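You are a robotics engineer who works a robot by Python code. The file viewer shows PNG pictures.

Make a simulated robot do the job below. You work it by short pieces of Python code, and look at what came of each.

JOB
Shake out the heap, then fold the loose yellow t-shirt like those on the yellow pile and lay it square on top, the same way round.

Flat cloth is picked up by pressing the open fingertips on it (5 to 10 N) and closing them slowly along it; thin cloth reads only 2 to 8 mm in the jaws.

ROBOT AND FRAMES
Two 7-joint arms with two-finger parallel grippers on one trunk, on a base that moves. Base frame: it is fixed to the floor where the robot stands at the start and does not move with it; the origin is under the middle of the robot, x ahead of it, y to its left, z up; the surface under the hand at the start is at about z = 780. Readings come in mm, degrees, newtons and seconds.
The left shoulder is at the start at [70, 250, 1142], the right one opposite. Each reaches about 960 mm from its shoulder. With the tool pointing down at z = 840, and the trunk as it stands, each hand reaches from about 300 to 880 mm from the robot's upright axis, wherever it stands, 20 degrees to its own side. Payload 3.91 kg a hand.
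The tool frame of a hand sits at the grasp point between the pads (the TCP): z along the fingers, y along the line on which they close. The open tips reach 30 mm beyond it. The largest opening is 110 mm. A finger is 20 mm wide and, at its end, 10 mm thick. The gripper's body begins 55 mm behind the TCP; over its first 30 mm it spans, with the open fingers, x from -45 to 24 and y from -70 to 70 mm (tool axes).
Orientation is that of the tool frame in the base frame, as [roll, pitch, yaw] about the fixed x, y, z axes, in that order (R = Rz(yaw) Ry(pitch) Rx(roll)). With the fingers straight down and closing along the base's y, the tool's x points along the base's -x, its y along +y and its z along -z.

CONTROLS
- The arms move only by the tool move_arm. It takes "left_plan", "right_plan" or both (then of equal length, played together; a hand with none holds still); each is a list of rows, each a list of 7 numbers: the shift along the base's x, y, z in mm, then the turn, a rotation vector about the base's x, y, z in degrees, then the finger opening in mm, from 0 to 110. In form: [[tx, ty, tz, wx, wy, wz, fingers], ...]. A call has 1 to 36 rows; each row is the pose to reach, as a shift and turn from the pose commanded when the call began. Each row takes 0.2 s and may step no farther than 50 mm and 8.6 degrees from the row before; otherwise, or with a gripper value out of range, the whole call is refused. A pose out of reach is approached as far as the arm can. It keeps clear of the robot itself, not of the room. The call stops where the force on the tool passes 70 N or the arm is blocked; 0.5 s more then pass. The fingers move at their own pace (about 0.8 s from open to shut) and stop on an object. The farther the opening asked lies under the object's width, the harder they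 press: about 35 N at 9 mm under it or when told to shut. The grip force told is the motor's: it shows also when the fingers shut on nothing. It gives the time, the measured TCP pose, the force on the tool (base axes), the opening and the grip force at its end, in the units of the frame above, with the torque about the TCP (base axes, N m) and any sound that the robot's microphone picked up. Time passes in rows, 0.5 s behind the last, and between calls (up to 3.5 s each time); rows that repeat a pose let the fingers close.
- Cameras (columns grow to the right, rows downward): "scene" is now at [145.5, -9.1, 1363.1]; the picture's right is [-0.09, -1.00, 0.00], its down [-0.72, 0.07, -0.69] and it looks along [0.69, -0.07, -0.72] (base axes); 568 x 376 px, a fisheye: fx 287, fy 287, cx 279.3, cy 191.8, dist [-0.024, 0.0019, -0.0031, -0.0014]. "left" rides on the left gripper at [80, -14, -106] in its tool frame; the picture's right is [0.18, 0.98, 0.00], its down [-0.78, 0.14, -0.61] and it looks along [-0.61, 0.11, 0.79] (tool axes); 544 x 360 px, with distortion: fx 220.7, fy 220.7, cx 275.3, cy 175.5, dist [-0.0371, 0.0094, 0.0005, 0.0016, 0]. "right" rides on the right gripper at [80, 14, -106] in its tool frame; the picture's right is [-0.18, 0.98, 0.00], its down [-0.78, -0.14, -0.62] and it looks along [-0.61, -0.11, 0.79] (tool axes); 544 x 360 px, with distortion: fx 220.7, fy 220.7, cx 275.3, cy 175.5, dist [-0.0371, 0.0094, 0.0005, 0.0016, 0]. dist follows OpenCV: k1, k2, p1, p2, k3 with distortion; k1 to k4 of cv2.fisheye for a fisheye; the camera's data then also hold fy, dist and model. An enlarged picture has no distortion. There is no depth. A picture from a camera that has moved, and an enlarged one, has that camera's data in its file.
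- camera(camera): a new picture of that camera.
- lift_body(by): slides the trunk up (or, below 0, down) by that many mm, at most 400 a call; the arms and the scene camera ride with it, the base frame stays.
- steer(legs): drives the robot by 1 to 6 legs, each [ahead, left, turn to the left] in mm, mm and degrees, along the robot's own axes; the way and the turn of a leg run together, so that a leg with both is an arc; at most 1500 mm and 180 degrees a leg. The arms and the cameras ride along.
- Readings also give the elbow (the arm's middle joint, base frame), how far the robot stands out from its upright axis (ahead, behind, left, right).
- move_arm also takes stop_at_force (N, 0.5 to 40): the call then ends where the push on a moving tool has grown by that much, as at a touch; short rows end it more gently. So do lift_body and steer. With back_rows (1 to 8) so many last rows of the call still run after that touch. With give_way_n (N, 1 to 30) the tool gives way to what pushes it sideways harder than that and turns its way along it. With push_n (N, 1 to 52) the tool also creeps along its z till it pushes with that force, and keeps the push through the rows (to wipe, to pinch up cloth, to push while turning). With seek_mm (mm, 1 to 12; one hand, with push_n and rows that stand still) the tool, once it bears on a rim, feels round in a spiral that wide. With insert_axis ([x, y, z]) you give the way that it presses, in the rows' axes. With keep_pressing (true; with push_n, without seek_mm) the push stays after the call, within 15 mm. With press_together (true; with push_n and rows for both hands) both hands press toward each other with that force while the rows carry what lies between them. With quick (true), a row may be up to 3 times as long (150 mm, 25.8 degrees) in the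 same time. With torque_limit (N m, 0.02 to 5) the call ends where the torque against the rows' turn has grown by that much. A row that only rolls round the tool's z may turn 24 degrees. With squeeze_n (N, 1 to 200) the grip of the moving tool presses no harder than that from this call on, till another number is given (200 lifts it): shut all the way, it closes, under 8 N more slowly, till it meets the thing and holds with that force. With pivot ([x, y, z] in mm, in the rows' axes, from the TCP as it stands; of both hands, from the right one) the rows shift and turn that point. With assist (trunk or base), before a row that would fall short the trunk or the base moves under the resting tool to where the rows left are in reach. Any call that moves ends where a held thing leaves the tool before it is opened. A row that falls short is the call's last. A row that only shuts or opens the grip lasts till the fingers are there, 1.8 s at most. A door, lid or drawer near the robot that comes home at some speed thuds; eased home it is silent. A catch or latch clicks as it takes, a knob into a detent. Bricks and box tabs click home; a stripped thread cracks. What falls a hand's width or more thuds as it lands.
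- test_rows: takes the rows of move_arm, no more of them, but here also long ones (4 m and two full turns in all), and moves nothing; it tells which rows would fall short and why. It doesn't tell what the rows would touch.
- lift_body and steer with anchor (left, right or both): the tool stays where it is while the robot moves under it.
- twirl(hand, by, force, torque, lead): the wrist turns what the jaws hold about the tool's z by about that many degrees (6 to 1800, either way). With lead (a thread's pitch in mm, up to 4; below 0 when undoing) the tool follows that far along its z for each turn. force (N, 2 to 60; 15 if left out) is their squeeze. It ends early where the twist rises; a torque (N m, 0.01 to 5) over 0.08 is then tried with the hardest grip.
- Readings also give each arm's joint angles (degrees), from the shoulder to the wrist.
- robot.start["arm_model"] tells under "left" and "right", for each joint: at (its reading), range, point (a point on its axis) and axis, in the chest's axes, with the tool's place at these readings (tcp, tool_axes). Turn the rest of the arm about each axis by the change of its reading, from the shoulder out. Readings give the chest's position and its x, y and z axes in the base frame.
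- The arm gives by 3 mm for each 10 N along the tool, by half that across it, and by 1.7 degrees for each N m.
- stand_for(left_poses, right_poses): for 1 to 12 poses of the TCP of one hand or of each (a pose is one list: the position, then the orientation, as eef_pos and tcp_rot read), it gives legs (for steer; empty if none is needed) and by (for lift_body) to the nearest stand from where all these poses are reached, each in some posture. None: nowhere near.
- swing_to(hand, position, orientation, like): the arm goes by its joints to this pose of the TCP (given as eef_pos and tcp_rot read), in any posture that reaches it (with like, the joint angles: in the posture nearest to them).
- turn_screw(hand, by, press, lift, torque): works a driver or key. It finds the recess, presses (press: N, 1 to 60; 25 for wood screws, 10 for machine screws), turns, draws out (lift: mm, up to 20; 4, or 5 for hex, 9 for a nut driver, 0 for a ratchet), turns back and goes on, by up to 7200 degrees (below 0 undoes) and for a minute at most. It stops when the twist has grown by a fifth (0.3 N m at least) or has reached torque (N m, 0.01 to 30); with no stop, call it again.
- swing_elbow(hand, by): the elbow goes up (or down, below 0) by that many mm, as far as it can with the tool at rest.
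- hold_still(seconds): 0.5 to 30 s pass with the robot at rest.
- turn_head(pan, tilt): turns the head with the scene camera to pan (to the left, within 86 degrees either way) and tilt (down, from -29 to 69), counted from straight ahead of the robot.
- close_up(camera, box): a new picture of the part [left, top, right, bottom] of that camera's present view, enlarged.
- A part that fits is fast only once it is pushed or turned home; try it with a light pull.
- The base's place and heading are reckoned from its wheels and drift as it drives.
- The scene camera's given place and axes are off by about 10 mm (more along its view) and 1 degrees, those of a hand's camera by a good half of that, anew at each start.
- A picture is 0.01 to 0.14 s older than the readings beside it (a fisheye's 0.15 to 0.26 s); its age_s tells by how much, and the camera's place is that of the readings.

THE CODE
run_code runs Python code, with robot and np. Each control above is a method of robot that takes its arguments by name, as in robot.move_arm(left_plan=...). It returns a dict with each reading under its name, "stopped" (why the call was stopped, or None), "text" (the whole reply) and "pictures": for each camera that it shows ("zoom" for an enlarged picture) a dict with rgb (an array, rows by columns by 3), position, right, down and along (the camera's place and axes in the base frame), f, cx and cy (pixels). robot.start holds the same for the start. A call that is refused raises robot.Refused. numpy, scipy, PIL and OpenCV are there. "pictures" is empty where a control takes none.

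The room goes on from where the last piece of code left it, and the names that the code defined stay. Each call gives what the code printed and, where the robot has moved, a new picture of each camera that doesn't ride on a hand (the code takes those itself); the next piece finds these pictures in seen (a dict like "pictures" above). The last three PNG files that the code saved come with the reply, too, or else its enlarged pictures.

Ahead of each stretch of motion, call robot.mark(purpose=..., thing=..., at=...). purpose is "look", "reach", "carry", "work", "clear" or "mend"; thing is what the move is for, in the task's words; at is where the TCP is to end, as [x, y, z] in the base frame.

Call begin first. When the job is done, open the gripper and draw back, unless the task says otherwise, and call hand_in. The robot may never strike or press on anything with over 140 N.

Request:
begin()

```text
The code runs in /workdir/runs/start0.
time: 0.0
left_eef_pos: [540.3, 189.2, 1091.6]
left_tcp_rot: [-179.6, -0.5, -180.0]
left_contact_force: [0.0, 0.0, 0.0]
left_torque: [0.0, 0.0, 0.0]
left_opening: 110.0
left_grasp_force: 0.0
left_joint angles: [107.0, 43.7, -90.2, 106.7, 105.7, -97.3, 64.1]
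left_elbow: [360.0, 512.1, 1230.1]
right_eef_pos: [424.8, -270.9, 1053.6]
right_tcp_rot: [-179.7, 0.4, -180.0]
right_contact_force: [0.0, 0.0, 0.0]
right_torque: [0.0, 0.0, 0.0]
right_opening: 110.0
right_grasp_force: 0.1
right_joint angles: [103.1, 63.6, -86.0, 129.6, -76.0, 98.3, -112.8]
right_elbow: [261.1, -599.0, 1186.9]
trunk travel left (down, up): [-577.0, 363.0]
robot x, y, heading: [1.6, 1.6, 0.1]
stands out: [590.0, 290.0, 580.0, 670.0]
chest position: [4.1, -0.6, 1141.3]
chest axes: [[1.0, 0.0, -0.0035], [0.0, 1.0, 0.0004], [0.0035, -0.0004, 1.0]]
head pan, tilt: [-5.4, 45.8]
at 0 s; pictures: scene
```

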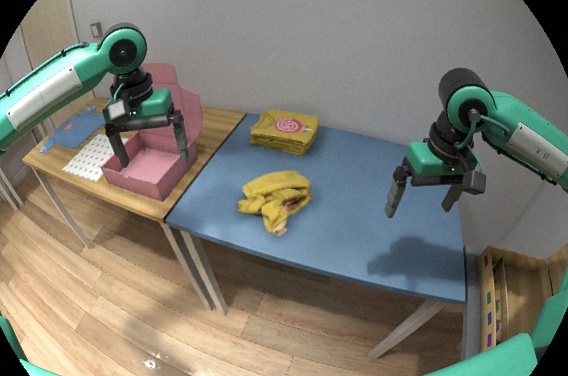

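```python
from PIL import Image
import cv2, json
print(robot.start.keys())
print({k:(v if k!='rgb' else v.shape) for k,v in robot.start['pictures']['scene'].items()})
print(robot.start['arm_model'])
r=robot.close_up(camera='scene',box=[230,95,335,165])
Image.fromarray(r['pictures']['zoom']['rgb']).save('z1.png'); z1=r['pictures']['zoom']
print({k:(v if k!='rgb' else v.shape) for k,v in z1.items()})
r=robot.close_up(camera='scene',box=[215,155,335,245])
Image.fromarray(r['pictures']['zoom']['rgb']).save('z2.png'); z2=r['pictures']['zoom']
r=robot.close_up(camera='scene',box=[140,80,490,320])
Image.fromarray(r['pictures']['zoom']['rgb']).save('z3.png'); z3=r['pictures']['zoom']
```

```text
dict_keys(['stopped', 'text', 'time', 'left_eef_pos', 'left_tcp_rot', 'left_contact_force', 'left_torque', 'left_opening', 'left_grasp_force', 'left_joint angles', 'left_elbow', 'right_eef_pos', 'right_tcp_rot', 'right_contact_force', 'right_torque', 'right_opening', 'right_grasp_force', 'right_joint angles', 'right_elbow', 'trunk travel left (down, up)', 'robot x, y, heading', 'stands out', 'chest position', 'chest axes', 'head pan, tilt', 'pictures', 'arm_model'])
{'position': array([ 145.5,   -9.1, 1363.1]), 'right': array([-0.0944, -0.9955,  0.    ]), 'down': array([-0.7159,  0.0679, -0.6949]), 'along': array([ 0.6918, -0.0655, -0.7191]), 'f': 287.0, 'cx': 279.3, 'cy': 191.8, 'fy': 287.0, 'dist': array([-0.024 ,  0.0019, -0.0031, -0.0014]), 'model': 'fisheye', 'age_s': 0.191, 'rgb': (376, 568, 3)}
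{'left': {'at': [106.99, 43.66, -90.16, 106.71, 105.67, -97.27, 64.06], 'range': [[-66.0, 170.0], [-23.0, 147.0], [-147.0, 147.0], [2.0, 144.0], [-164.0, 164.0], [-115.0, 115.0], [-172.0, 172.0]], 'point': [[66.0, 174.8, 0.5], [66.0, 250.4, 0.5], [149.0, 333.3, 26.1], [355.7, 512.1, 89.9], [424.1, 415.7, 110.8], [533.2, 191.4, 143.9], [533.1, 191.0, 88.9]], 'axis': [[0.0, -1.0, 0.0004], [-0.2956, 0.0004, 0.9553], [-0.6911, -0.6904, -0.2136], [0.2938, 0.0016, -0.9559], [-0.4337, 0.8914, -0.1318], [-0.8995, -0.4368, 0.0053], [0.0024, 0.0071, 1.0]], 'slides': [False, False, False, False, False, False, False], 'tcp': [532.7, 190.0, -46.0], 'tool_axes': [[-1.0, 0.0007, 0.0024], [0.0007, 1.0, -0.0071], [-0.0024, -0.0071, -1.0]]}, 'right': {'at': [103.06, 63.56, -86.0, 129.65, -76.05, 98.3, -112.76], 'range': [[-66.0, 170.0], [-23.0, 147.0], [-147.0, 147.0], [2.0, 144.0], [-164.0, 164.0], [-115.0, 115.0], [-172.0, 172.0]], 'point': [[66.0, -174.0, 0.6], [66.0, -249.6, 0.7], [118.0, -357.0, 12.9], [256.5, -598.8, 47.1], [319.1, -498.8, 69.2], [414.8, -269.0, 105.6], [415.6, -269.3, 50.6]], 'axis': [[0.0, -1.0, 0.0004], [0.2293, -0.0004, -0.9734], [0.4334, -0.8954, 0.1024], [-0.2895, -0.0307, 0.9567], [0.3806, 0.9134, 0.1445], [-0.9221, 0.3866, -0.0147], [0.0136, -0.0056, -0.9999]], 'slides': [False, False, False, False, False, False, False], 'tcp': [417.4, -270.1, -84.4], 'tool_axes': [[-0.9999, -0.0003, -0.0136], [-0.0002, 1.0, -0.0056], [0.0136, -0.0056, -0.9999]]}}
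{'position': array([ 145.5,   -9.1, 1363.1]), 'right': array([-0.0944, -0.9955,  0.    ]), 'down': array([-0.7159,  0.0679, -0.6949]), 'along': array([ 0.6918, -0.0655, -0.7191]), 'f': 1469.7, 'cx': 266.3, 'cy': 614.7, 'age_s': 0.191, 'rgb': (568, 568, 3)}
at 0 s; pictures: z1.png, z2.png, z3.png
```

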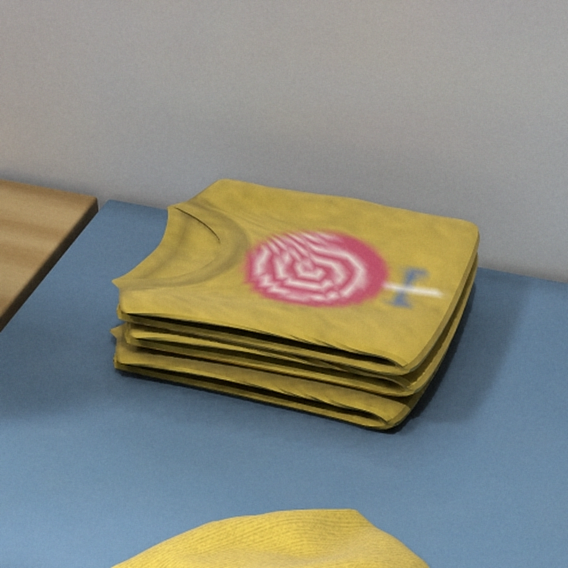

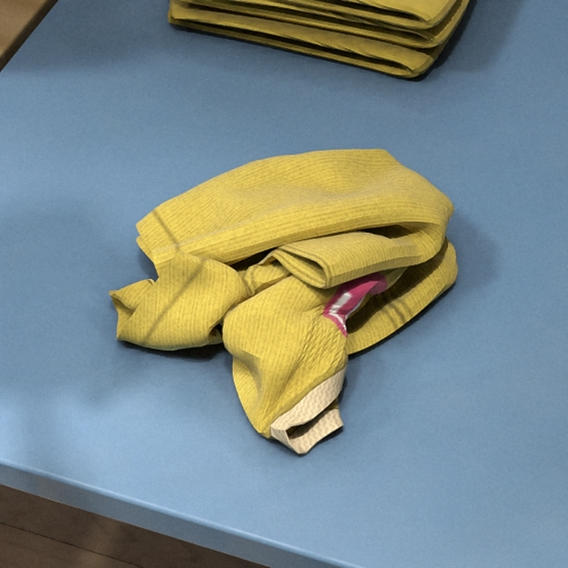

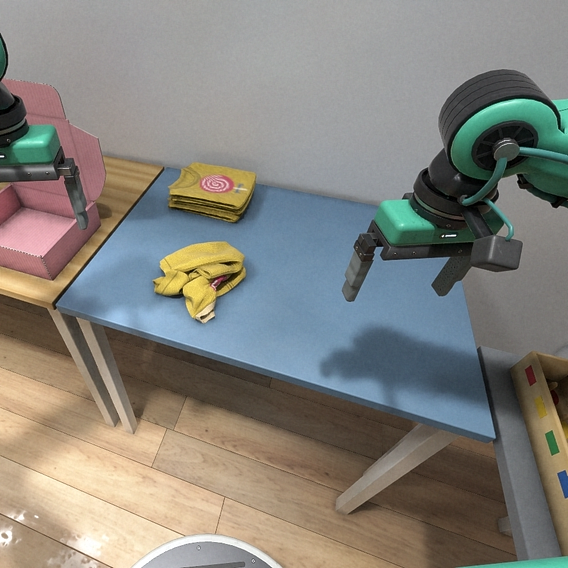

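```python
from scipy.spatial.transform import Rotation as Rot
def rays(p,uv):
    uv=np.asarray(uv,float).reshape(-1,2)
    K=np.array([[p['f'],0,p['cx']],[0,p.get('fy',p['f']),p['cy']],[0,0,1]])
    if p.get('model')=='fisheye':
        n=cv2.fisheye.undistortPoints(uv.reshape(-1,1,2),K,np.array(p['dist'],float)).reshape(-1,2)
    elif 'dist' in p and p['dist'] is not None:
        n=cv2.undistortPoints(uv.reshape(-1,1,2),K,np.array(p['dist'],float)).reshape(-1,2)
    else:
        n=(uv-[p['cx'],p['cy']])/p['f']
    d=n[:,:1]*p['right']+n[:,1:]*p['down']+p['along']
    return d/np.linalg.norm(d,axis=1,keepdims=True)
def bp(p,uv,z=780):
    d=rays(p,uv); o=np.array(p['position'])
    z=np.asarray(z,float).reshape(-1,1)
    return o+d*((z-o[2])/d[:,2:])
def proj(p,X):
    X=np.asarray(X,float).reshape(-1,3)-p['position']
    c=np.stack([X@p['right'],X@p['down'],X@p['along']],1)
    K=np.array([[p['f'],0,p['cx']],[0,p.get('fy',p['f']),p['cy']],[0,0,1]])
    n=c[:,:2]/np.maximum(c[:,2:],1e-6)
    if p.get('model')=='fisheye':
        r=np.hypot(c[:,0],c[:,1]); th=np.arctan2(r,c[:,2]); k=p['dist']
        td=th*(1+k[0]*th**2+k[1]*th**4+k[2]*th**6+k[3]*th**8)
        n=c[:,:2]*(td/np.maximum(r,1e-9))[:,None]
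    elif 'dist' in p and p['dist'] is not None:
        k=p['dist']; r2=(n**2).sum(1); x,y=n.T
        f=1+k[0]*r2+k[1]*r2**2+k[4]*r2**3
        n=np.stack([x*f+2*k[2]*x*y+k[3]*(r2+2*x*x),y*f+k[2]*(r2+2*y*y)+2*k[3]*x*y],1)
    return n*[K[0,0],K[1,1]]+[K[0,2],K[1,2]]
def tri(ps,uvs):
    A=np.zeros((3,3));b=np.zeros(3); L=[]
    for p,uv in zip(ps,uvs):
        d=rays(p,uv)[0];M=np.eye(3)-np.outer(d,d);A+=M;b+=M@p['position'];L.append((M,p['position']))
    X=np.linalg.solve(A,b)
    return X,[round(float(np.linalg.norm(M@(X-o))),1) for M,o in L]
def ortho(p,x0,x1,y0,y1,z=780,s=1.0,grid=50,name=None):
    # up = +x, left = +y
    xs=np.arange(x1,x0,-1/s); ys=np.arange(y1,y0,-1/s)
    Y,X=np.meshgrid(ys,xs)
    uv=proj(p,np.stack([X.ravel(),Y.ravel(),np.full(X.size,z)],1)).astype(np.float32)
    im=cv2.remap(p['rgb'],uv[:,0].reshape(X.shape),uv[:,1].reshape(X.shape),cv2.INTER_CUBIC)
    im=np.ascontiguousarray(im)
    if grid:
        ov=im.copy()
        for x in range(int(np.ceil(x0/grid))*grid,int(x1)+1,grid):
            v=int(round((x1-x)*s)); cv2.line(ov,(0,v),(im.shape[1],v),(255,255,255),1)
        for y in range(int(np.ceil(y0/grid))*grid,int(y1)+1,grid):
            u=int(round((y1-y)*s)); cv2.line(ov,(u,0),(u,im.shape[0]),(255,255,255),1)
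        im=cv2.addWeighted(ov,0.25,im,0.75,0)
        for x in range(int(np.ceil(x0/grid))*grid,int(x1)+1,grid):
            v=int(round((x1-x)*s)); cv2.putText(im,str(x),(0,v-2),0,0.38,(255,60,60),1,cv2.LINE_AA)
        for y in range(int(np.ceil(y0/grid))*grid,int(y1)+1,grid):
            u=int(round((y1-y)*s)); cv2.putText(im,str(y),(u+1,11),0,0.38,(255,60,60),1,cv2.LINE_AA)
    if name: Image.fromarray(im).save(name)
    return im
def cam(c,name=None,sc=1):
    p=robot.camera(camera=c)['pictures'][c]
    if name:
        im=Image.fromarray(p['rgb'])
        if sc!=1: im=im.resize((int(im.width*sc),int(im.height*sc)),Image.LANCZOS)
        im.save(name)
    return p
def zoom(c,box,name=None):
    p=robot.close_up(camera=c,box=[int(b) for b in box])['pictures']['zoom']
    if name: Image.fromarray(p['rgb']).save(name)
    return p
np.set_printoptions(precision=1,suppress=True)
S0=robot.start['pictures']['scene']
print(bp(S0,[[166,221],[465,301],[247,114],[455,170]]))
print(bp(z3,[[56,307],[495,438],[165,167],[461,275]]))
ortho(z3,250,1150,-750,450,s=0.9,name='o.png')
L0=cam('left','l.png',1.5);R0=cam('right','r.png',1.5)
```

```text
[[ 625.5  255.2  780. ]
 [ 293.9 -479.2  780. ]
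 [1149.1   25.5  780. ]
 [ 755.3 -701.3  780. ]]
[[ 621.4  254.5  780. ]
 [ 294.2 -478.3  780. ]
 [1154.9   21.2  780. ]
 [ 627.7 -631.6  780. ]]
at 0 s; pictures: o.png, l.png, r.png
```

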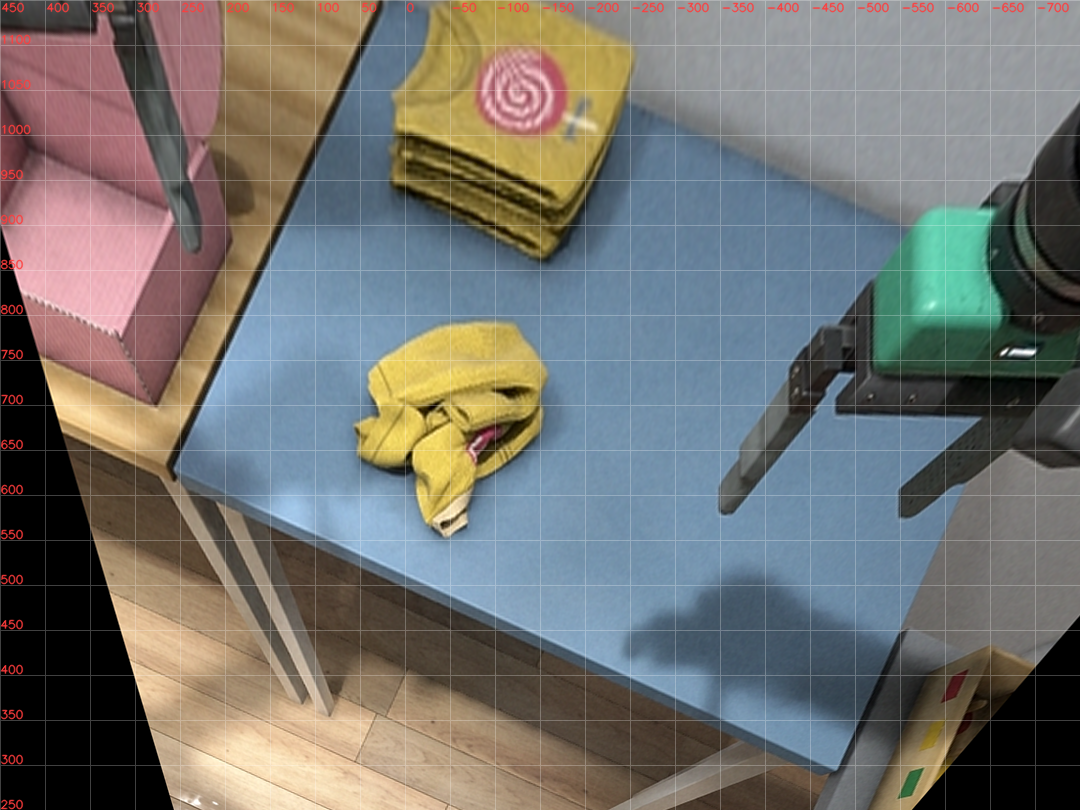

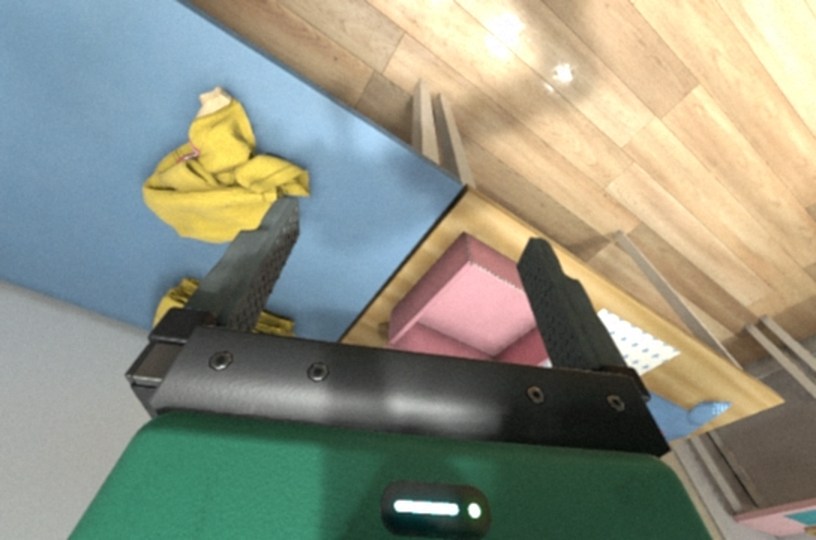

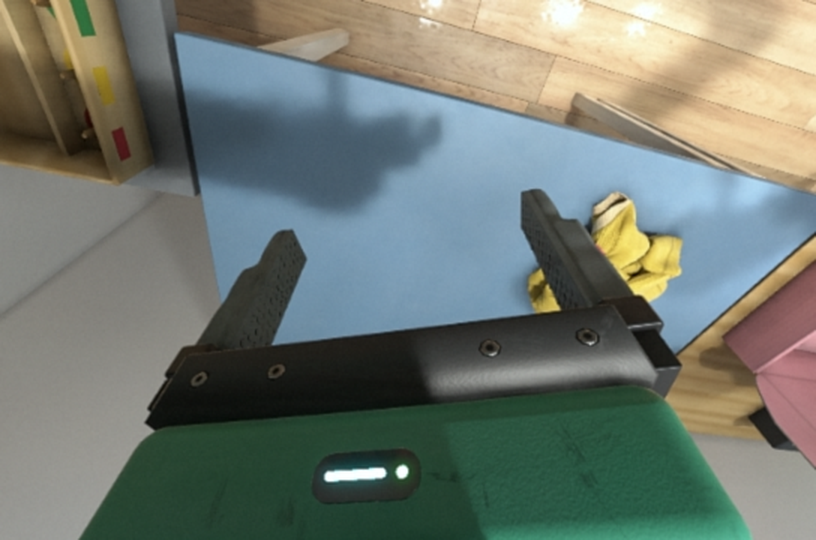

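```python
za=zoom('scene',[245,100,325,160],'z1.png')
zb=zoom('scene',[235,165,315,240],'z2.png')
zc=zoom('left',[85,45,215,175],'z3.png')
```

```text
at 0 s; pictures: z1.png, z2.png, z3.png
```

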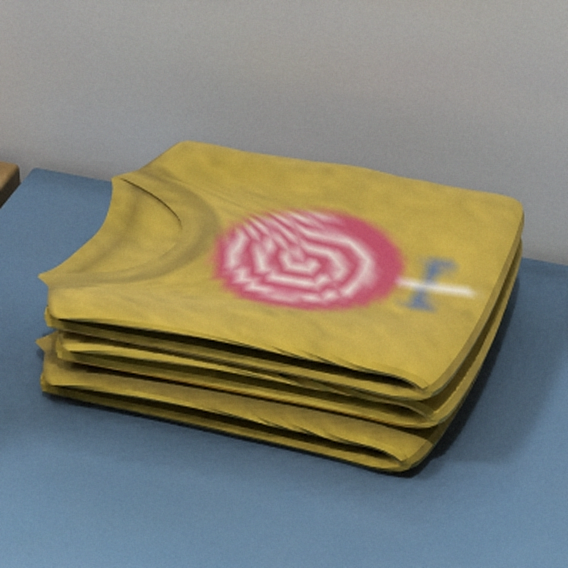

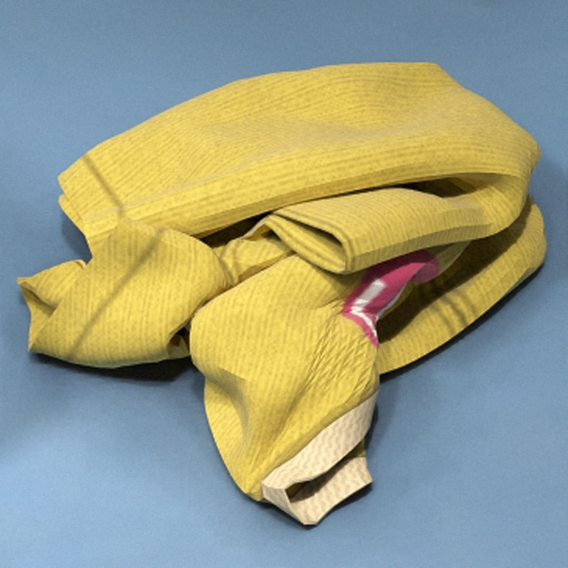

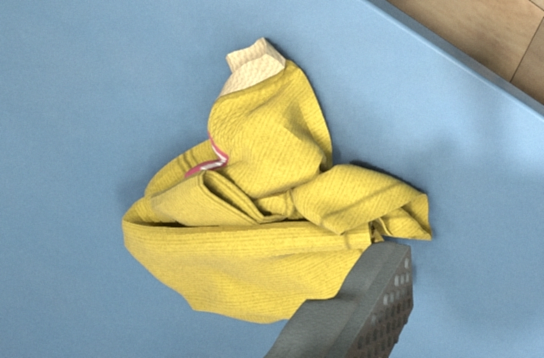

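```python
def up(p,name,s=2):
    im=Image.fromarray(p['rgb']); im.resize((int(im.width*s),int(im.height*s)),Image.LANCZOS).save(name)
zd=zoom('scene',[245,115,285,155]); up(zd,'z1.png',1.6)
ze=zoom('scene',[282,120,322,160]); up(ze,'z2.png',1.6)
zf=zoom('right',[345,115,465,225],'z3.png')
```

```text
at 0 s; pictures: z1.png, z2.png, z3.png
```

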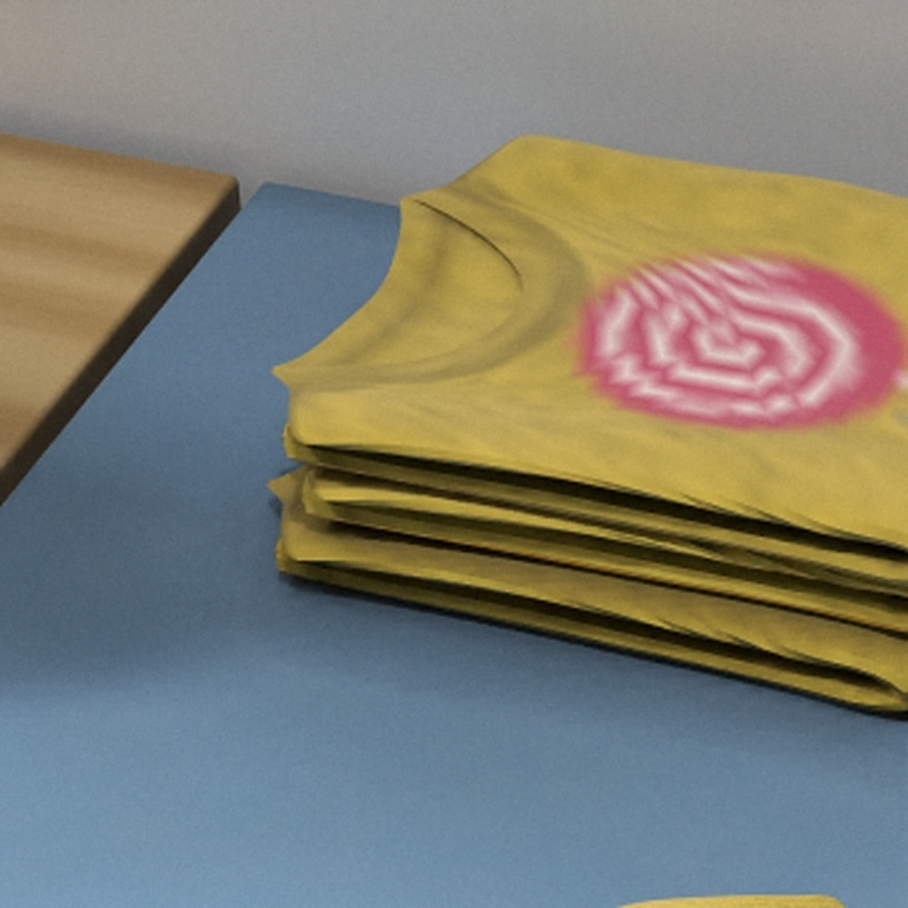

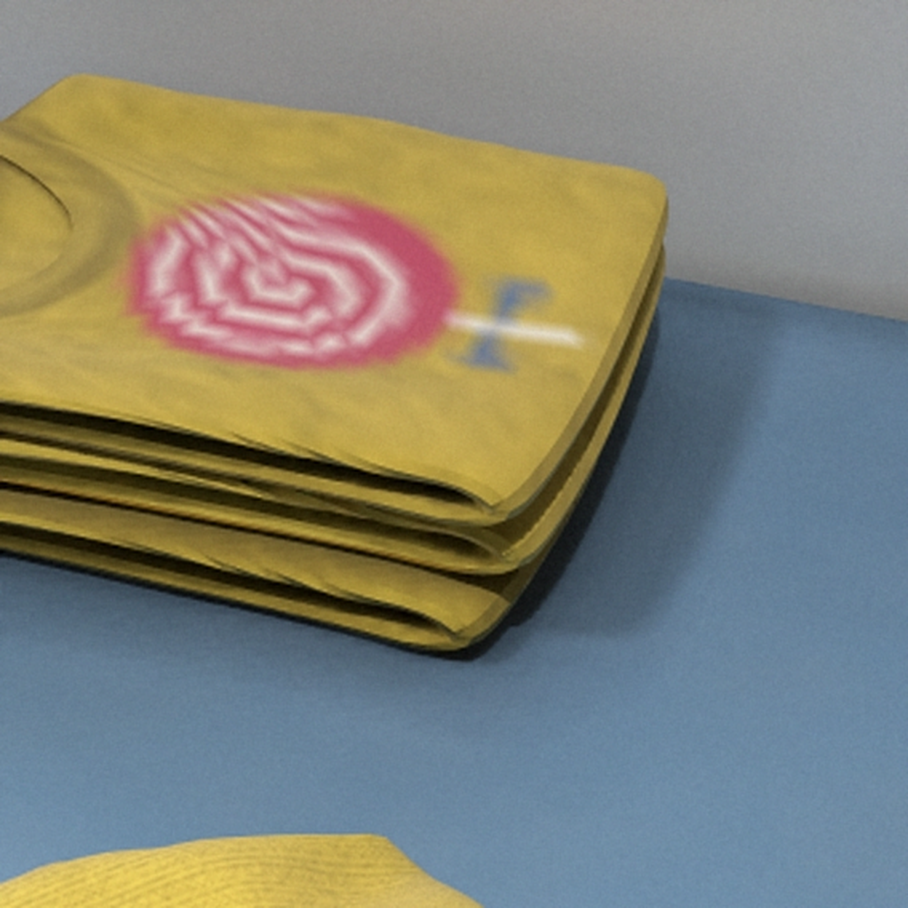

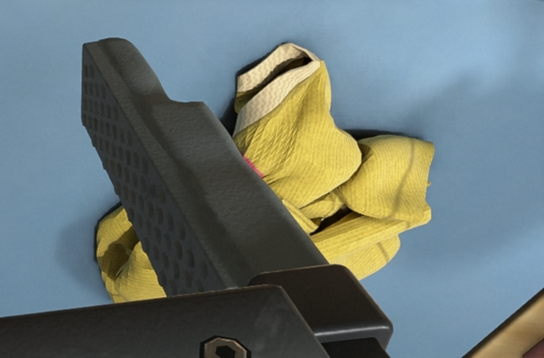

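```python
th=np.radians(-24.2)
V=np.array([[np.sin(th)/th,-(1-np.cos(th))/th],[(1-np.cos(th))/th,np.sin(th)/th]])
al=np.linalg.solve(V,np.array([172-1.6,-17-1.6]))
print(al)
robot.mark(purpose='reach',thing='loose yellow t-shirt',at=[742,-66,1092])
r=robot.steer(legs=[[float(al[0]),float(al[1]),-24.2]])
print(r['text'])
last=r
```

```text
[171.8  17.7]
time: 1.8
left_eef_pos: [741.6, -77.1, 1092.9]
left_tcp_rot: [-179.6, -0.4, 154.7]
left_contact_force: [0.0, -0.2, -0.3]
left_torque: [0.03, 0.02, -0.01]
left_opening: 110.0
left_grasp_force: 0.1
left_joint angles: [107.1, 43.7, -90.1, 106.9, 105.7, -97.3, 64.2]
left_elbow: [717.9, 289.9, 1230.9]
right_eef_pos: [441.0, -444.3, 1055.1]
right_tcp_rot: [-179.7, 0.5, 154.8]
right_contact_force: [0.1, -0.4, 0.1]
right_torque: [0.06, 0.01, 0.0]
right_opening: 110.0
right_grasp_force: 0.1
right_joint angles: [103.1, 63.7, -85.9, 129.8, -75.9, 98.3, -112.7]
right_elbow: [153.9, -673.0, 1187.9]
trunk travel left (down, up): [-577.0, 363.0]
robot x, y, heading: [171.8, -18.0, -25.5]
stands out: [590.0, 290.0, 580.0, 670.0]
chest position: [176.4, -20.7, 1141.6]
chest axes: [[0.9047, -0.4261, -0.0019], [0.4261, 0.9047, -0.0002], [0.0018, -0.0007, 1.0]]
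head pan, tilt: [-5.4, 45.8]
at 2 s; pictures: scene
```

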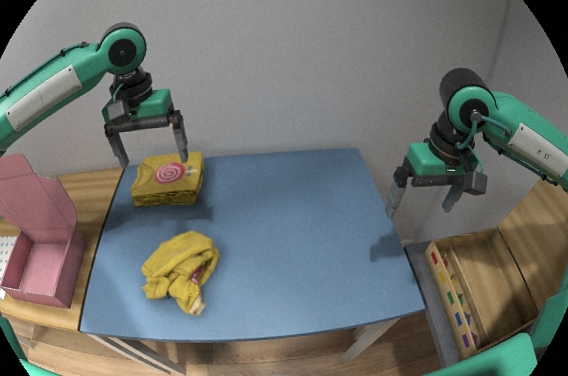

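```python
S1=seen['scene']
print(bp(S1,[[80,331],[424,309],[124,167],[358,149]]))
za=zoom('scene',[130,222,230,322],'z1.png')
zb=zoom('scene',[120,135,215,225],'z2.png')
L1=cam('left','l.png',1.5);R1=cam('right')
```

```text
[[ 632.2  263.4  780. ]
 [ 297.8 -471.2  780. ]
 [1168.9   30.7  780. ]
 [ 825.7 -715.4  780. ]]
at 2 s; pictures: z1.png, z2.png, l.png
```

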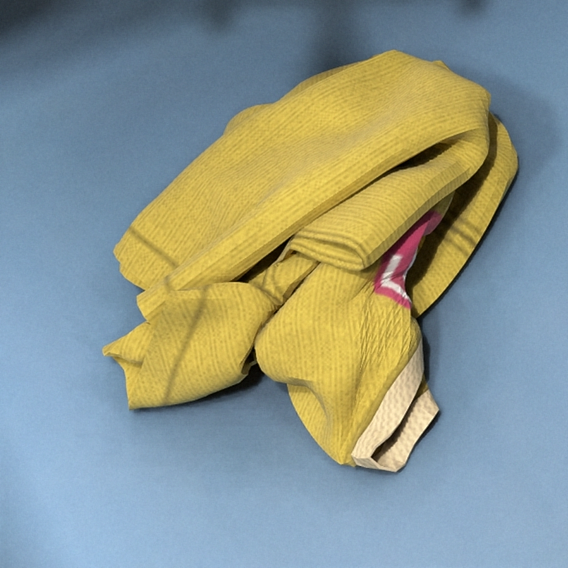

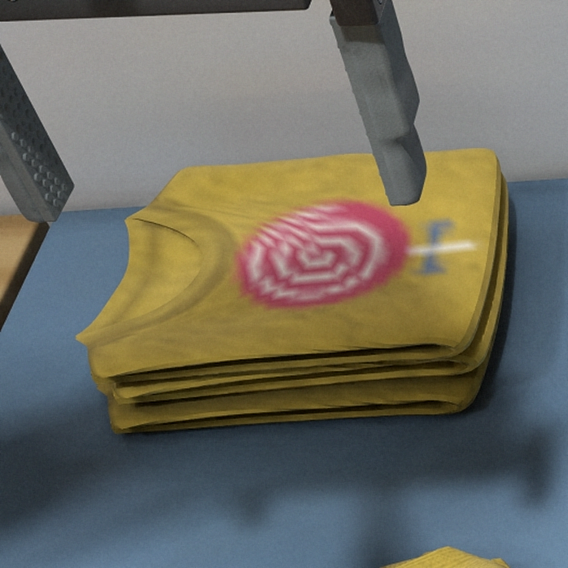

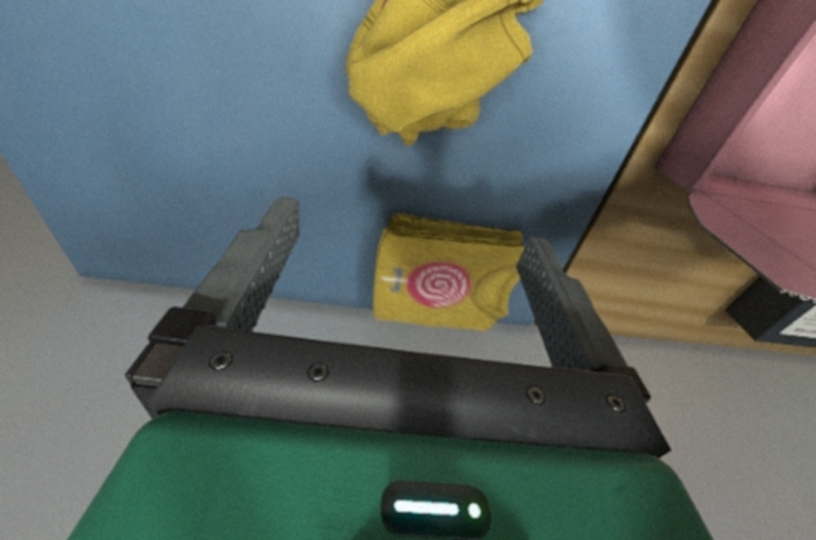

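```python
WA=-24.5; WO=np.array([171.8,-18.0,0]); RW=Rot.from_euler('z',WA,degrees=True)
def toW(X): return RW.inv().apply(np.asarray(X,float)-WO)
def toB(X): return RW.apply(np.asarray(X,float))+WO
def picW(p):
    q=dict(p); q['position']=toW(p['position'])
    for k in('right','down','along'): q[k]=RW.inv().apply(np.asarray(p[k],float))
    return q
def cam(c,name=None,sc=1):
    p=picW(robot.camera(camera=c)['pictures'][c])
    if name: up(p,name,sc)
    return p
def zoom(c,box,name=None,sc=1):
    p=picW(robot.close_up(camera=c,box=[int(b) for b in box])['pictures']['zoom'])
    if name: up(p,name,sc)
    return p
S1=picW(S1); za=picW(za); zb=picW(zb); L1=picW(L1)
print(bp(S1,[[80,331],[424,309],[124,167],[358,149]]))
zc=zoom('left',[240,125,370,235],'z1.png',1.5)
zd=zoom('left',[220,0,370,105],'z2.png',1.5)
ortho(S1,250,950,-450,520,s=1.0,name='o.png');
```

```text
[[ 302.2  447.   780. ]
 [ 302.6 -360.2  780. ]
 [ 887.2  457.8  780. ]
 [ 884.2 -363.5  780. ]]
at 2 s; pictures: z1.png, z2.png, o.png
```

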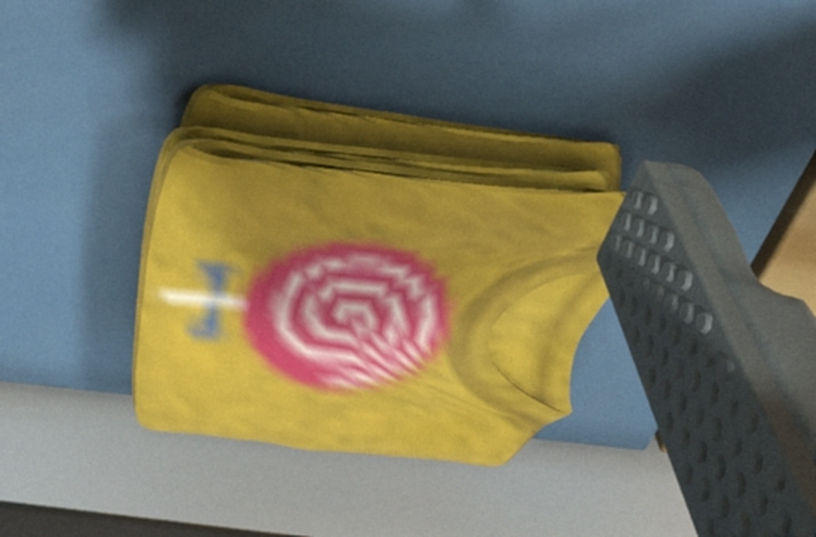

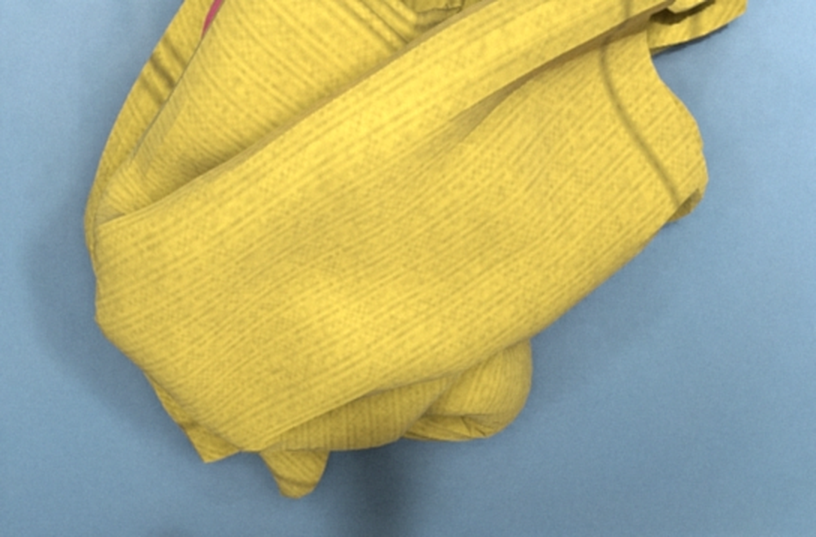

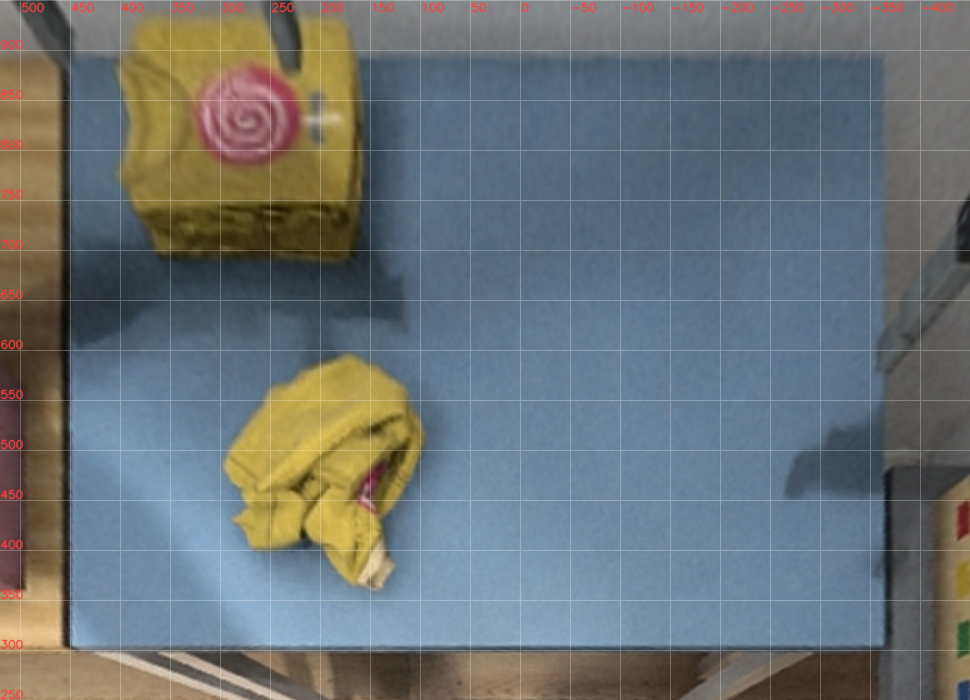

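```python
pts={'spiral':((318,258),(352,315)),'stick end':((474,246),(160,294)),'far collar tip':((126,218),(571,412)),'far shoulder':((183,167),(503,464)),'far fold':((496,150),(140,428)),'near fold':((466,346),(180,143))}
for k,(a,b) in pts.items(): print(k,tri([zb,zc],[a,np.array(b)/1.5]))
print(bp(zb,[[115,433],[463,411]]),bp(zc,np.array([[620,145],[200,88]])/1.5))
print(bp(L1,np.array([[80,275],[535,324]])/1.5))
ortho(zb,660,900,130,420,z=832,s=3,grid=20,name='o1.png');
ortho(za,330,620,70,330,z=800,s=3,grid=20,name='o2.png');
```

```text
spiral (array([811.5, 269. , 790.4]), [3.0, 3.0])
stick end (array([811.6, 173.2, 792.2]), [1.3, 1.3])
far collar tip (array([842.5, 387.8, 807.5]), [5.8, 5.8])
far shoulder (array([896.1, 368.7, 801.3]), [6.4, 6.4])
far fold (array([926.7, 172.7, 777. ]), [1.7, 1.7])
near fold (array([724.9, 171.2, 790.5]), [3.1, 3.1])
[[690.9 358.3 780. ]
 [687.  169.1 780. ]] [[696.1 372.4 780. ]
 [699.2 178.8 780. ]]
[[ 903.  -337.1  780. ]
 [ 883.6  467.6  780. ]]
at 2 s; pictures: o1.png, o2.png
```

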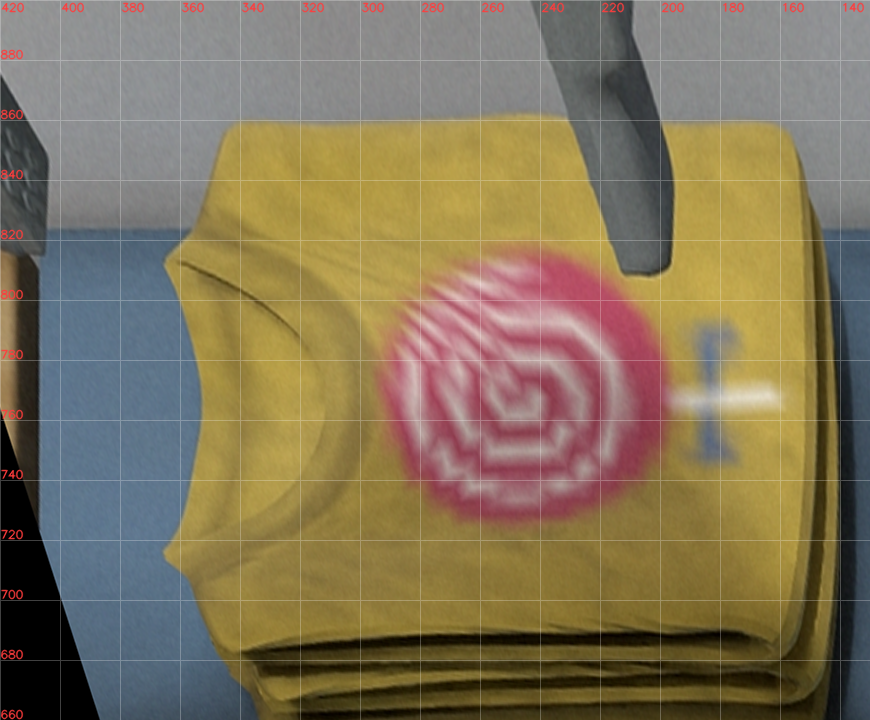

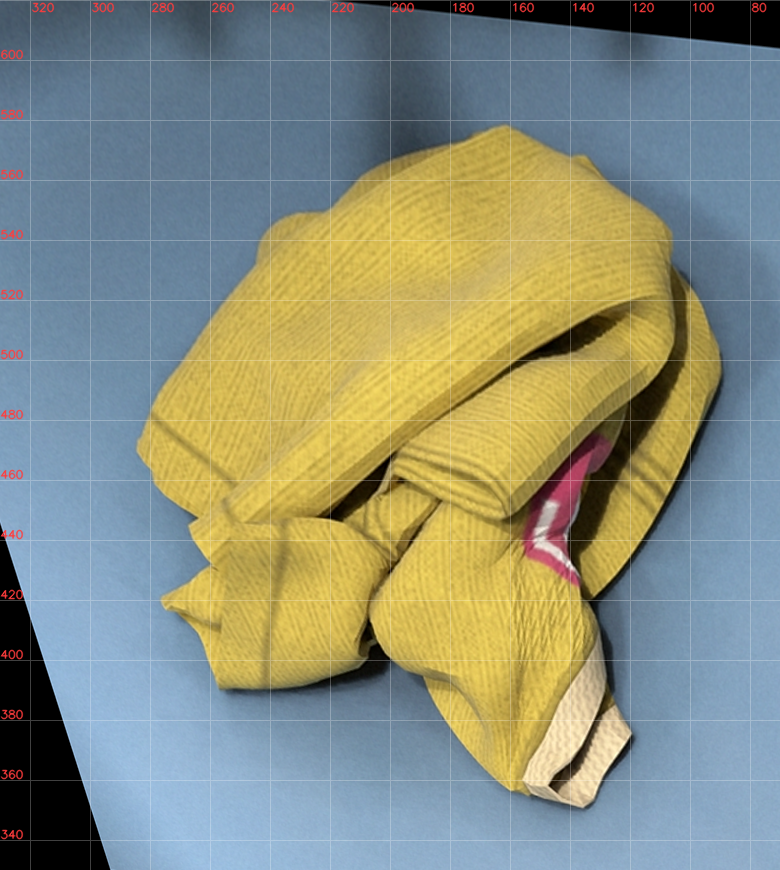

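```python
from scipy.interpolate import PchipInterpolator
from scipy.spatial.transform import Slerp
RD=Rot.from_matrix(np.diag([-1.,1,-1]))
def ori(yaw=0,tilt=(0,0,0)): return Rot.from_rotvec(np.radians(tilt))*Rot.from_euler('z',yaw,degrees=True)*RD
def frame(z,x):
    z=np.array(z,float);z/=np.linalg.norm(z);x=np.array(x,float);x-=z*(x@z);x/=np.linalg.norm(x)
    return Rot.from_matrix(np.stack([x,np.cross(z,x),z],1))
def meas(r,h): return toW(r[h+'_eef_pos']), RW.inv()*Rot.from_euler('xyz',r[h+'_tcp_rot'],degrees=True)
cmd={h:[*meas(last,h),110.] for h in('left','right')}
def sync(r,hs=('left','right')):
    for h in hs: cmd[h][0],cmd[h][1]=meas(r,h)
def rep(r):
    print('t',r['time'],'stopped',r['stopped'])
    for h in('left','right'):
        if h+'_eef_pos' not in r: continue
        p,R=meas(r,h);M=R.as_matrix()
        print(h,p,'z',np.round(M[:,2],2).tolist(),'x',np.round(M[:,0],2).tolist(),'F',RW.inv().apply(r[h+'_contact_force']),'open',r[h+'_opening'],'g',r[h+'_grasp_force'],'q',np.round(r[h+'_joint angles']).astype(int).tolist(),'elb',toW(r[h+'_elbow']))
    known=('time','left_','right_','trunk','robot x','stands','chest','head','at ')
    for l in r['text'].split('\n'):
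        if l and not l.startswith(known): print('  >',l)
def rowsof(h,poses):
    p0,R0_,_=cmd[h]
    return [[*map(float,RW.apply(np.array(p,float)-p0)),*map(float,np.degrees(RW.apply((R*R0_.inv()).as_rotvec()))),float(np.clip(o,0,110))] for p,R,o in poses]
def path(wps,v=42,w=7.5,n=None,ease=True):
    # wps: {hand:[(pos,R|None,open|None),...]} equal lengths
    full={}
    for h,l in wps.items():
        f=[tuple(cmd[h])]
        for p,R,o in l: f.append((np.array(f[-1][0] if p is None else p,float),f[-1][1] if R is None else R,f[-1][2] if o is None else o))
        full[h]=f
    m=len(next(iter(full.values())))
    c=[max(1e-3,max(max(np.linalg.norm(f[i+1][0]-f[i][0])/v,np.degrees((f[i+1][1]*f[i][1].inv()).magnitude())/w) for f in full.values())) for i in range(m-1)]
    T=np.r_[0,np.cumsum(c)]
    N=n or max(1,int(np.ceil(T[-1]))+(1 if ease and T[-1]>2 else 0))
    while True:
        wt=np.ones(N)
        if ease and N>3: wt[0]=wt[-1]=0.5
        t=np.minimum(np.cumsum(wt)/wt.sum()*T[-1],T[-1])
        out={};ok=True
        for h,f in full.items():
            P=PchipInterpolator(T,np.array([a[0] for a in f]))(t)
            Rs=Slerp(T,Rot.concatenate([a[1] for a in f]))(t)
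            O=np.interp(t,T,[a[2] for a in f])
            out[h]=[(P[i],Rs[i],O[i]) for i in range(N)]
            st=np.linalg.norm(np.diff(np.vstack([f[0][0],P]),axis=0),axis=1).max()
            if st>49: ok=False
        if ok: return out
        N+=1
def play(poses,**kw):
    global last
    N=len(next(iter(poses.values())))
    for i in range(0,N,36):
        part={h:l[i:i+36] for h,l in poses.items()}
        r=robot.move_arm(**{h+'_plan':rowsof(h,l) for h,l in part.items()},**kw)
        last=r
        for h,l in part.items(): cmd[h]=[np.array(l[-1][0],float),l[-1][1],l[-1][2]]
        if r['stopped'] or 'push_n' in kw:
            sync(r,list(part))
        if r['stopped']: break
    rep(r); return r
def test(poses):
    N=len(next(iter(poses.values())))
    idx=np.unique(np.linspace(0,N-1,min(N,36)).round().astype(int))
    r=robot.test_rows(**{h+'_plan':rowsof(h,[l[i] for i in idx]) for h,l in poses.items()})
    print(N,'rows;',r['text']); return r
def mark(purpose,thing,at): robot.mark(purpose=purpose,thing=thing,at=[float(a) for a in np.round(toB(at))])
SH='loose yellow t-shirt'
rep(last)
P=path({'right':[([390,0,1010],ori(15),90),([365,150,900],ori(25),60)]})
test(P)
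```

```text
t 1.8 stopped None
left [ 543.   182.5 1092.9] z [-0.01, -0.01, -1.0] x [-1.0, 0.01, 0.01] F [ 0.1 -0.2 -0.3] open 110.0 g 0.1 q [107, 44, -90, 107, 106, -97, 64] elb [ 369.2  506.6 1230.9]
right [ 421.7 -276.3 1055.1] z [0.01, -0.01, -1.0] x [-1.0, 0.01, -0.01] F [ 0.3 -0.3  0.1] open 110.0 g 0.1 q [103, 64, -86, 130, -76, 98, -113] elb [ 255.3 -603.4 1187.9]
13 rows; every row is in reach
at 2 s; pictures: scene
```

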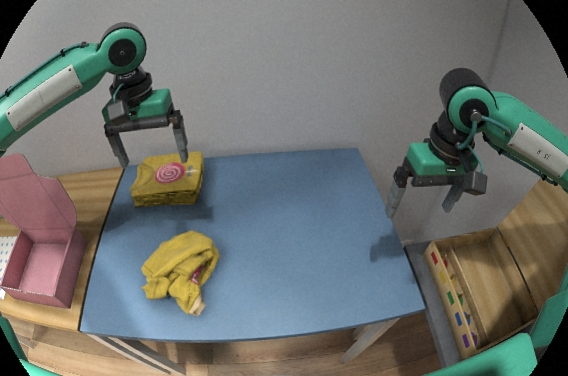

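```python
P=path({'right':[([385,0,1000],ori(0),85),([365,152,890],ori(0),60)]})
mark('reach',SH,[365,152,890])
play(P)
R2=cam('right','r.png',1.7)
uv=proj(R2,[365,152,795])[0]; print(uv)
zr=zoom('right',[uv[0]-90,max(0,uv[1]-50),uv[0]+90,max(0,uv[1]-50)+130],'z1.png',1.7)
```

```text
t 5.4 stopped None
left [ 545.3  183.8 1091.8] z [-0.01, -0.01, -1.0] x [-1.0, 0.01, 0.01] F [ 0.  -0.1 -0.6] open 110.0 g 0.1 q [107, 44, -90, 107, 106, -98, 64] elb [ 369.4  506.9 1230.1]
right [365.5 151.6 890.2] z [-0.01, 0.0, -1.0] x [-1.0, 0.0, 0.01] F [0.  0.2 0. ] open 60.1 g 0.1 q [90, -5, -99, 105, -92, 81, -70] elb [ 466.6 -201.6 1138.9]
  > right joints allow a turn about the tool's z of: [240.0, -100.0]
[276.1 112.3]
at 5 s; pictures: scene, r.png, z1.png
```

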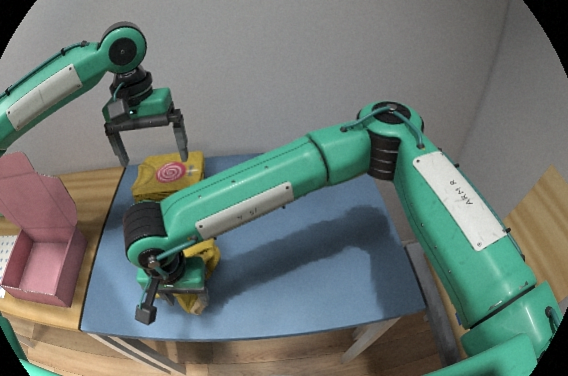

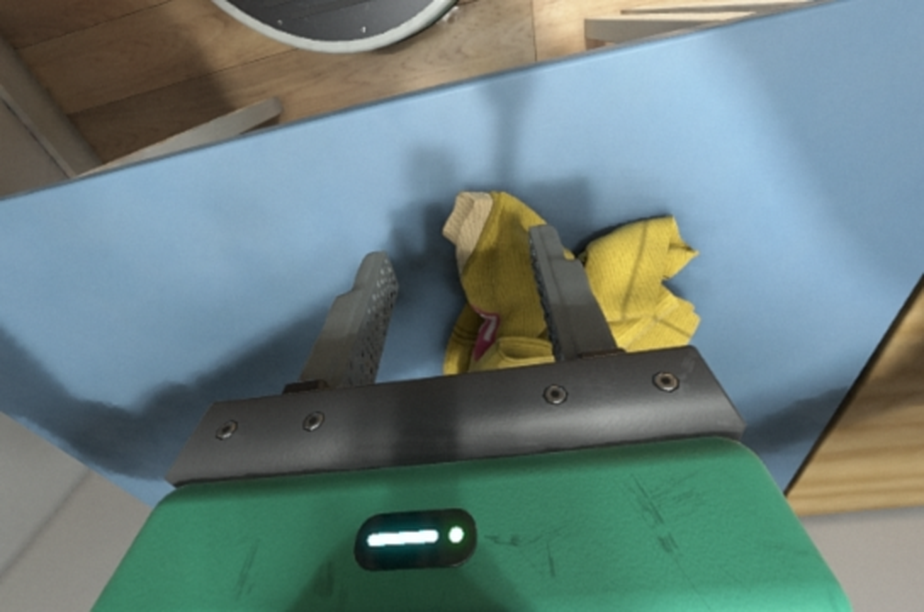

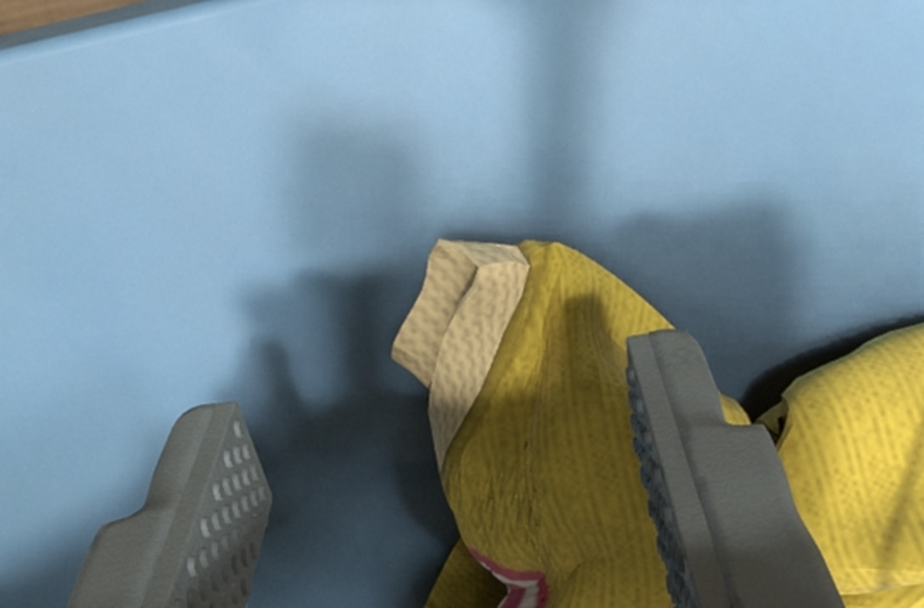

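```python
for a,b in [((398,471),(440,240)),((438,411),(392,352)),((353,455),(528,263))]:
    print(tri([za,zr],[a,np.array(b)/1.7]))
print(bp(zr,np.array([[440,240],[525,243],[555,243],[660,320],[392,352]])/1.7,790))
print(bp(R2,np.array([[100,172],[800,3]])/1.7,780))
ortho(zr,330,450,90,230,z=790,s=5,grid=10,name='o1.png');
```

```text
(array([369.4, 144.4, 765.8]), [5.7, 5.7])
(array([391.7, 127.6, 773.5]), [5.8, 5.8])
(array([374.5, 163.3, 776.1]), [5.4, 5.4])
[[366.1 146.7 790. ]
 [369.9 164.1 790. ]
 [371.1 170.3 790. ]
 [392.6 190.9 790. ]
 [389.7 131.2 790. ]]
[[318.2 -62.3 780. ]
 [308.2 316.9 780. ]]
at 5 s; pictures: o1.png
```

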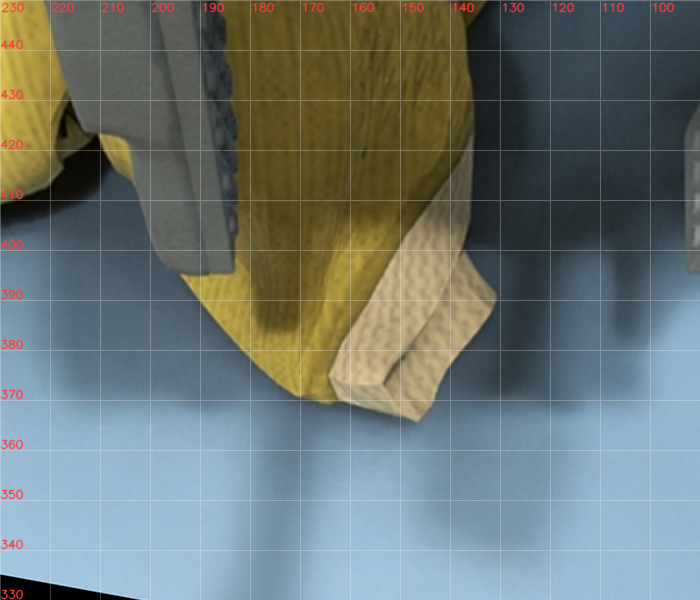

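```python
mark('reach',SH,[386,180,810])
play(path({'right':[([384,178,850],ori(38),48),([386,180,826],ori(40),46)]}))
r=play(path({'right':[([386,180,800],None,None)]},v=4,ease=False),stop_at_force=5)
R3=cam('right','r.png',1.7)
```

```text
t 7.4 stopped None
left [ 545.1  183.9 1091.8] z [-0.01, -0.01, -1.0] x [-1.0, 0.01, 0.01] F [-0.1  0.  -0.5] open 110.0 g 0.1 q [107, 44, -90, 107, 106, -98, 64] elb [ 369.4  506.9 1230.1]
right [386.5 179.7 825.7] z [0.0, -0.0, -1.0] x [-0.77, -0.64, 0.0] F [0.  0.4 0.2] open 45.0 g 0.1 q [86, -9, -105, 96, -96, 77, -114] elb [ 461.2 -172.3 1104.9]
  > right joints allow a turn about the tool's z of: [300.0, -50.0]
t 9.0 stopped stopped in row 5 (right hand): the force on the tool changed by as much as was asked; the commanded pose now lies on the row's line, as far along as the tool got
left [ 545.2  183.9 1091.7] z [-0.01, -0.01, -1.0] x [-1.0, 0.01, 0.01] F [-0.5 -0.3 -0.3] open 110.0 g 0.0 q [107, 44, -90, 107, 106, -98, 64] elb [ 369.4  506.9 1230.1]
right [386.8 179.7 816.3] z [0.0, -0.01, -1.0] x [-0.77, -0.64, 0.0] F [ 0.  -0.3  2.3] open 45.0 g 0.2 q [85, -10, -106, 95, -97, 76, -114] elb [ 460.3 -170.4 1100. ]
  > right joints allow a turn about the tool's z of: [300.0, -50.0]
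  > stopped in row 5 (right hand): the force on the tool changed by as much as was asked; the commanded pose now lies on the row's line, as far along as the tool got
at 9 s; pictures: scene, r.png
```

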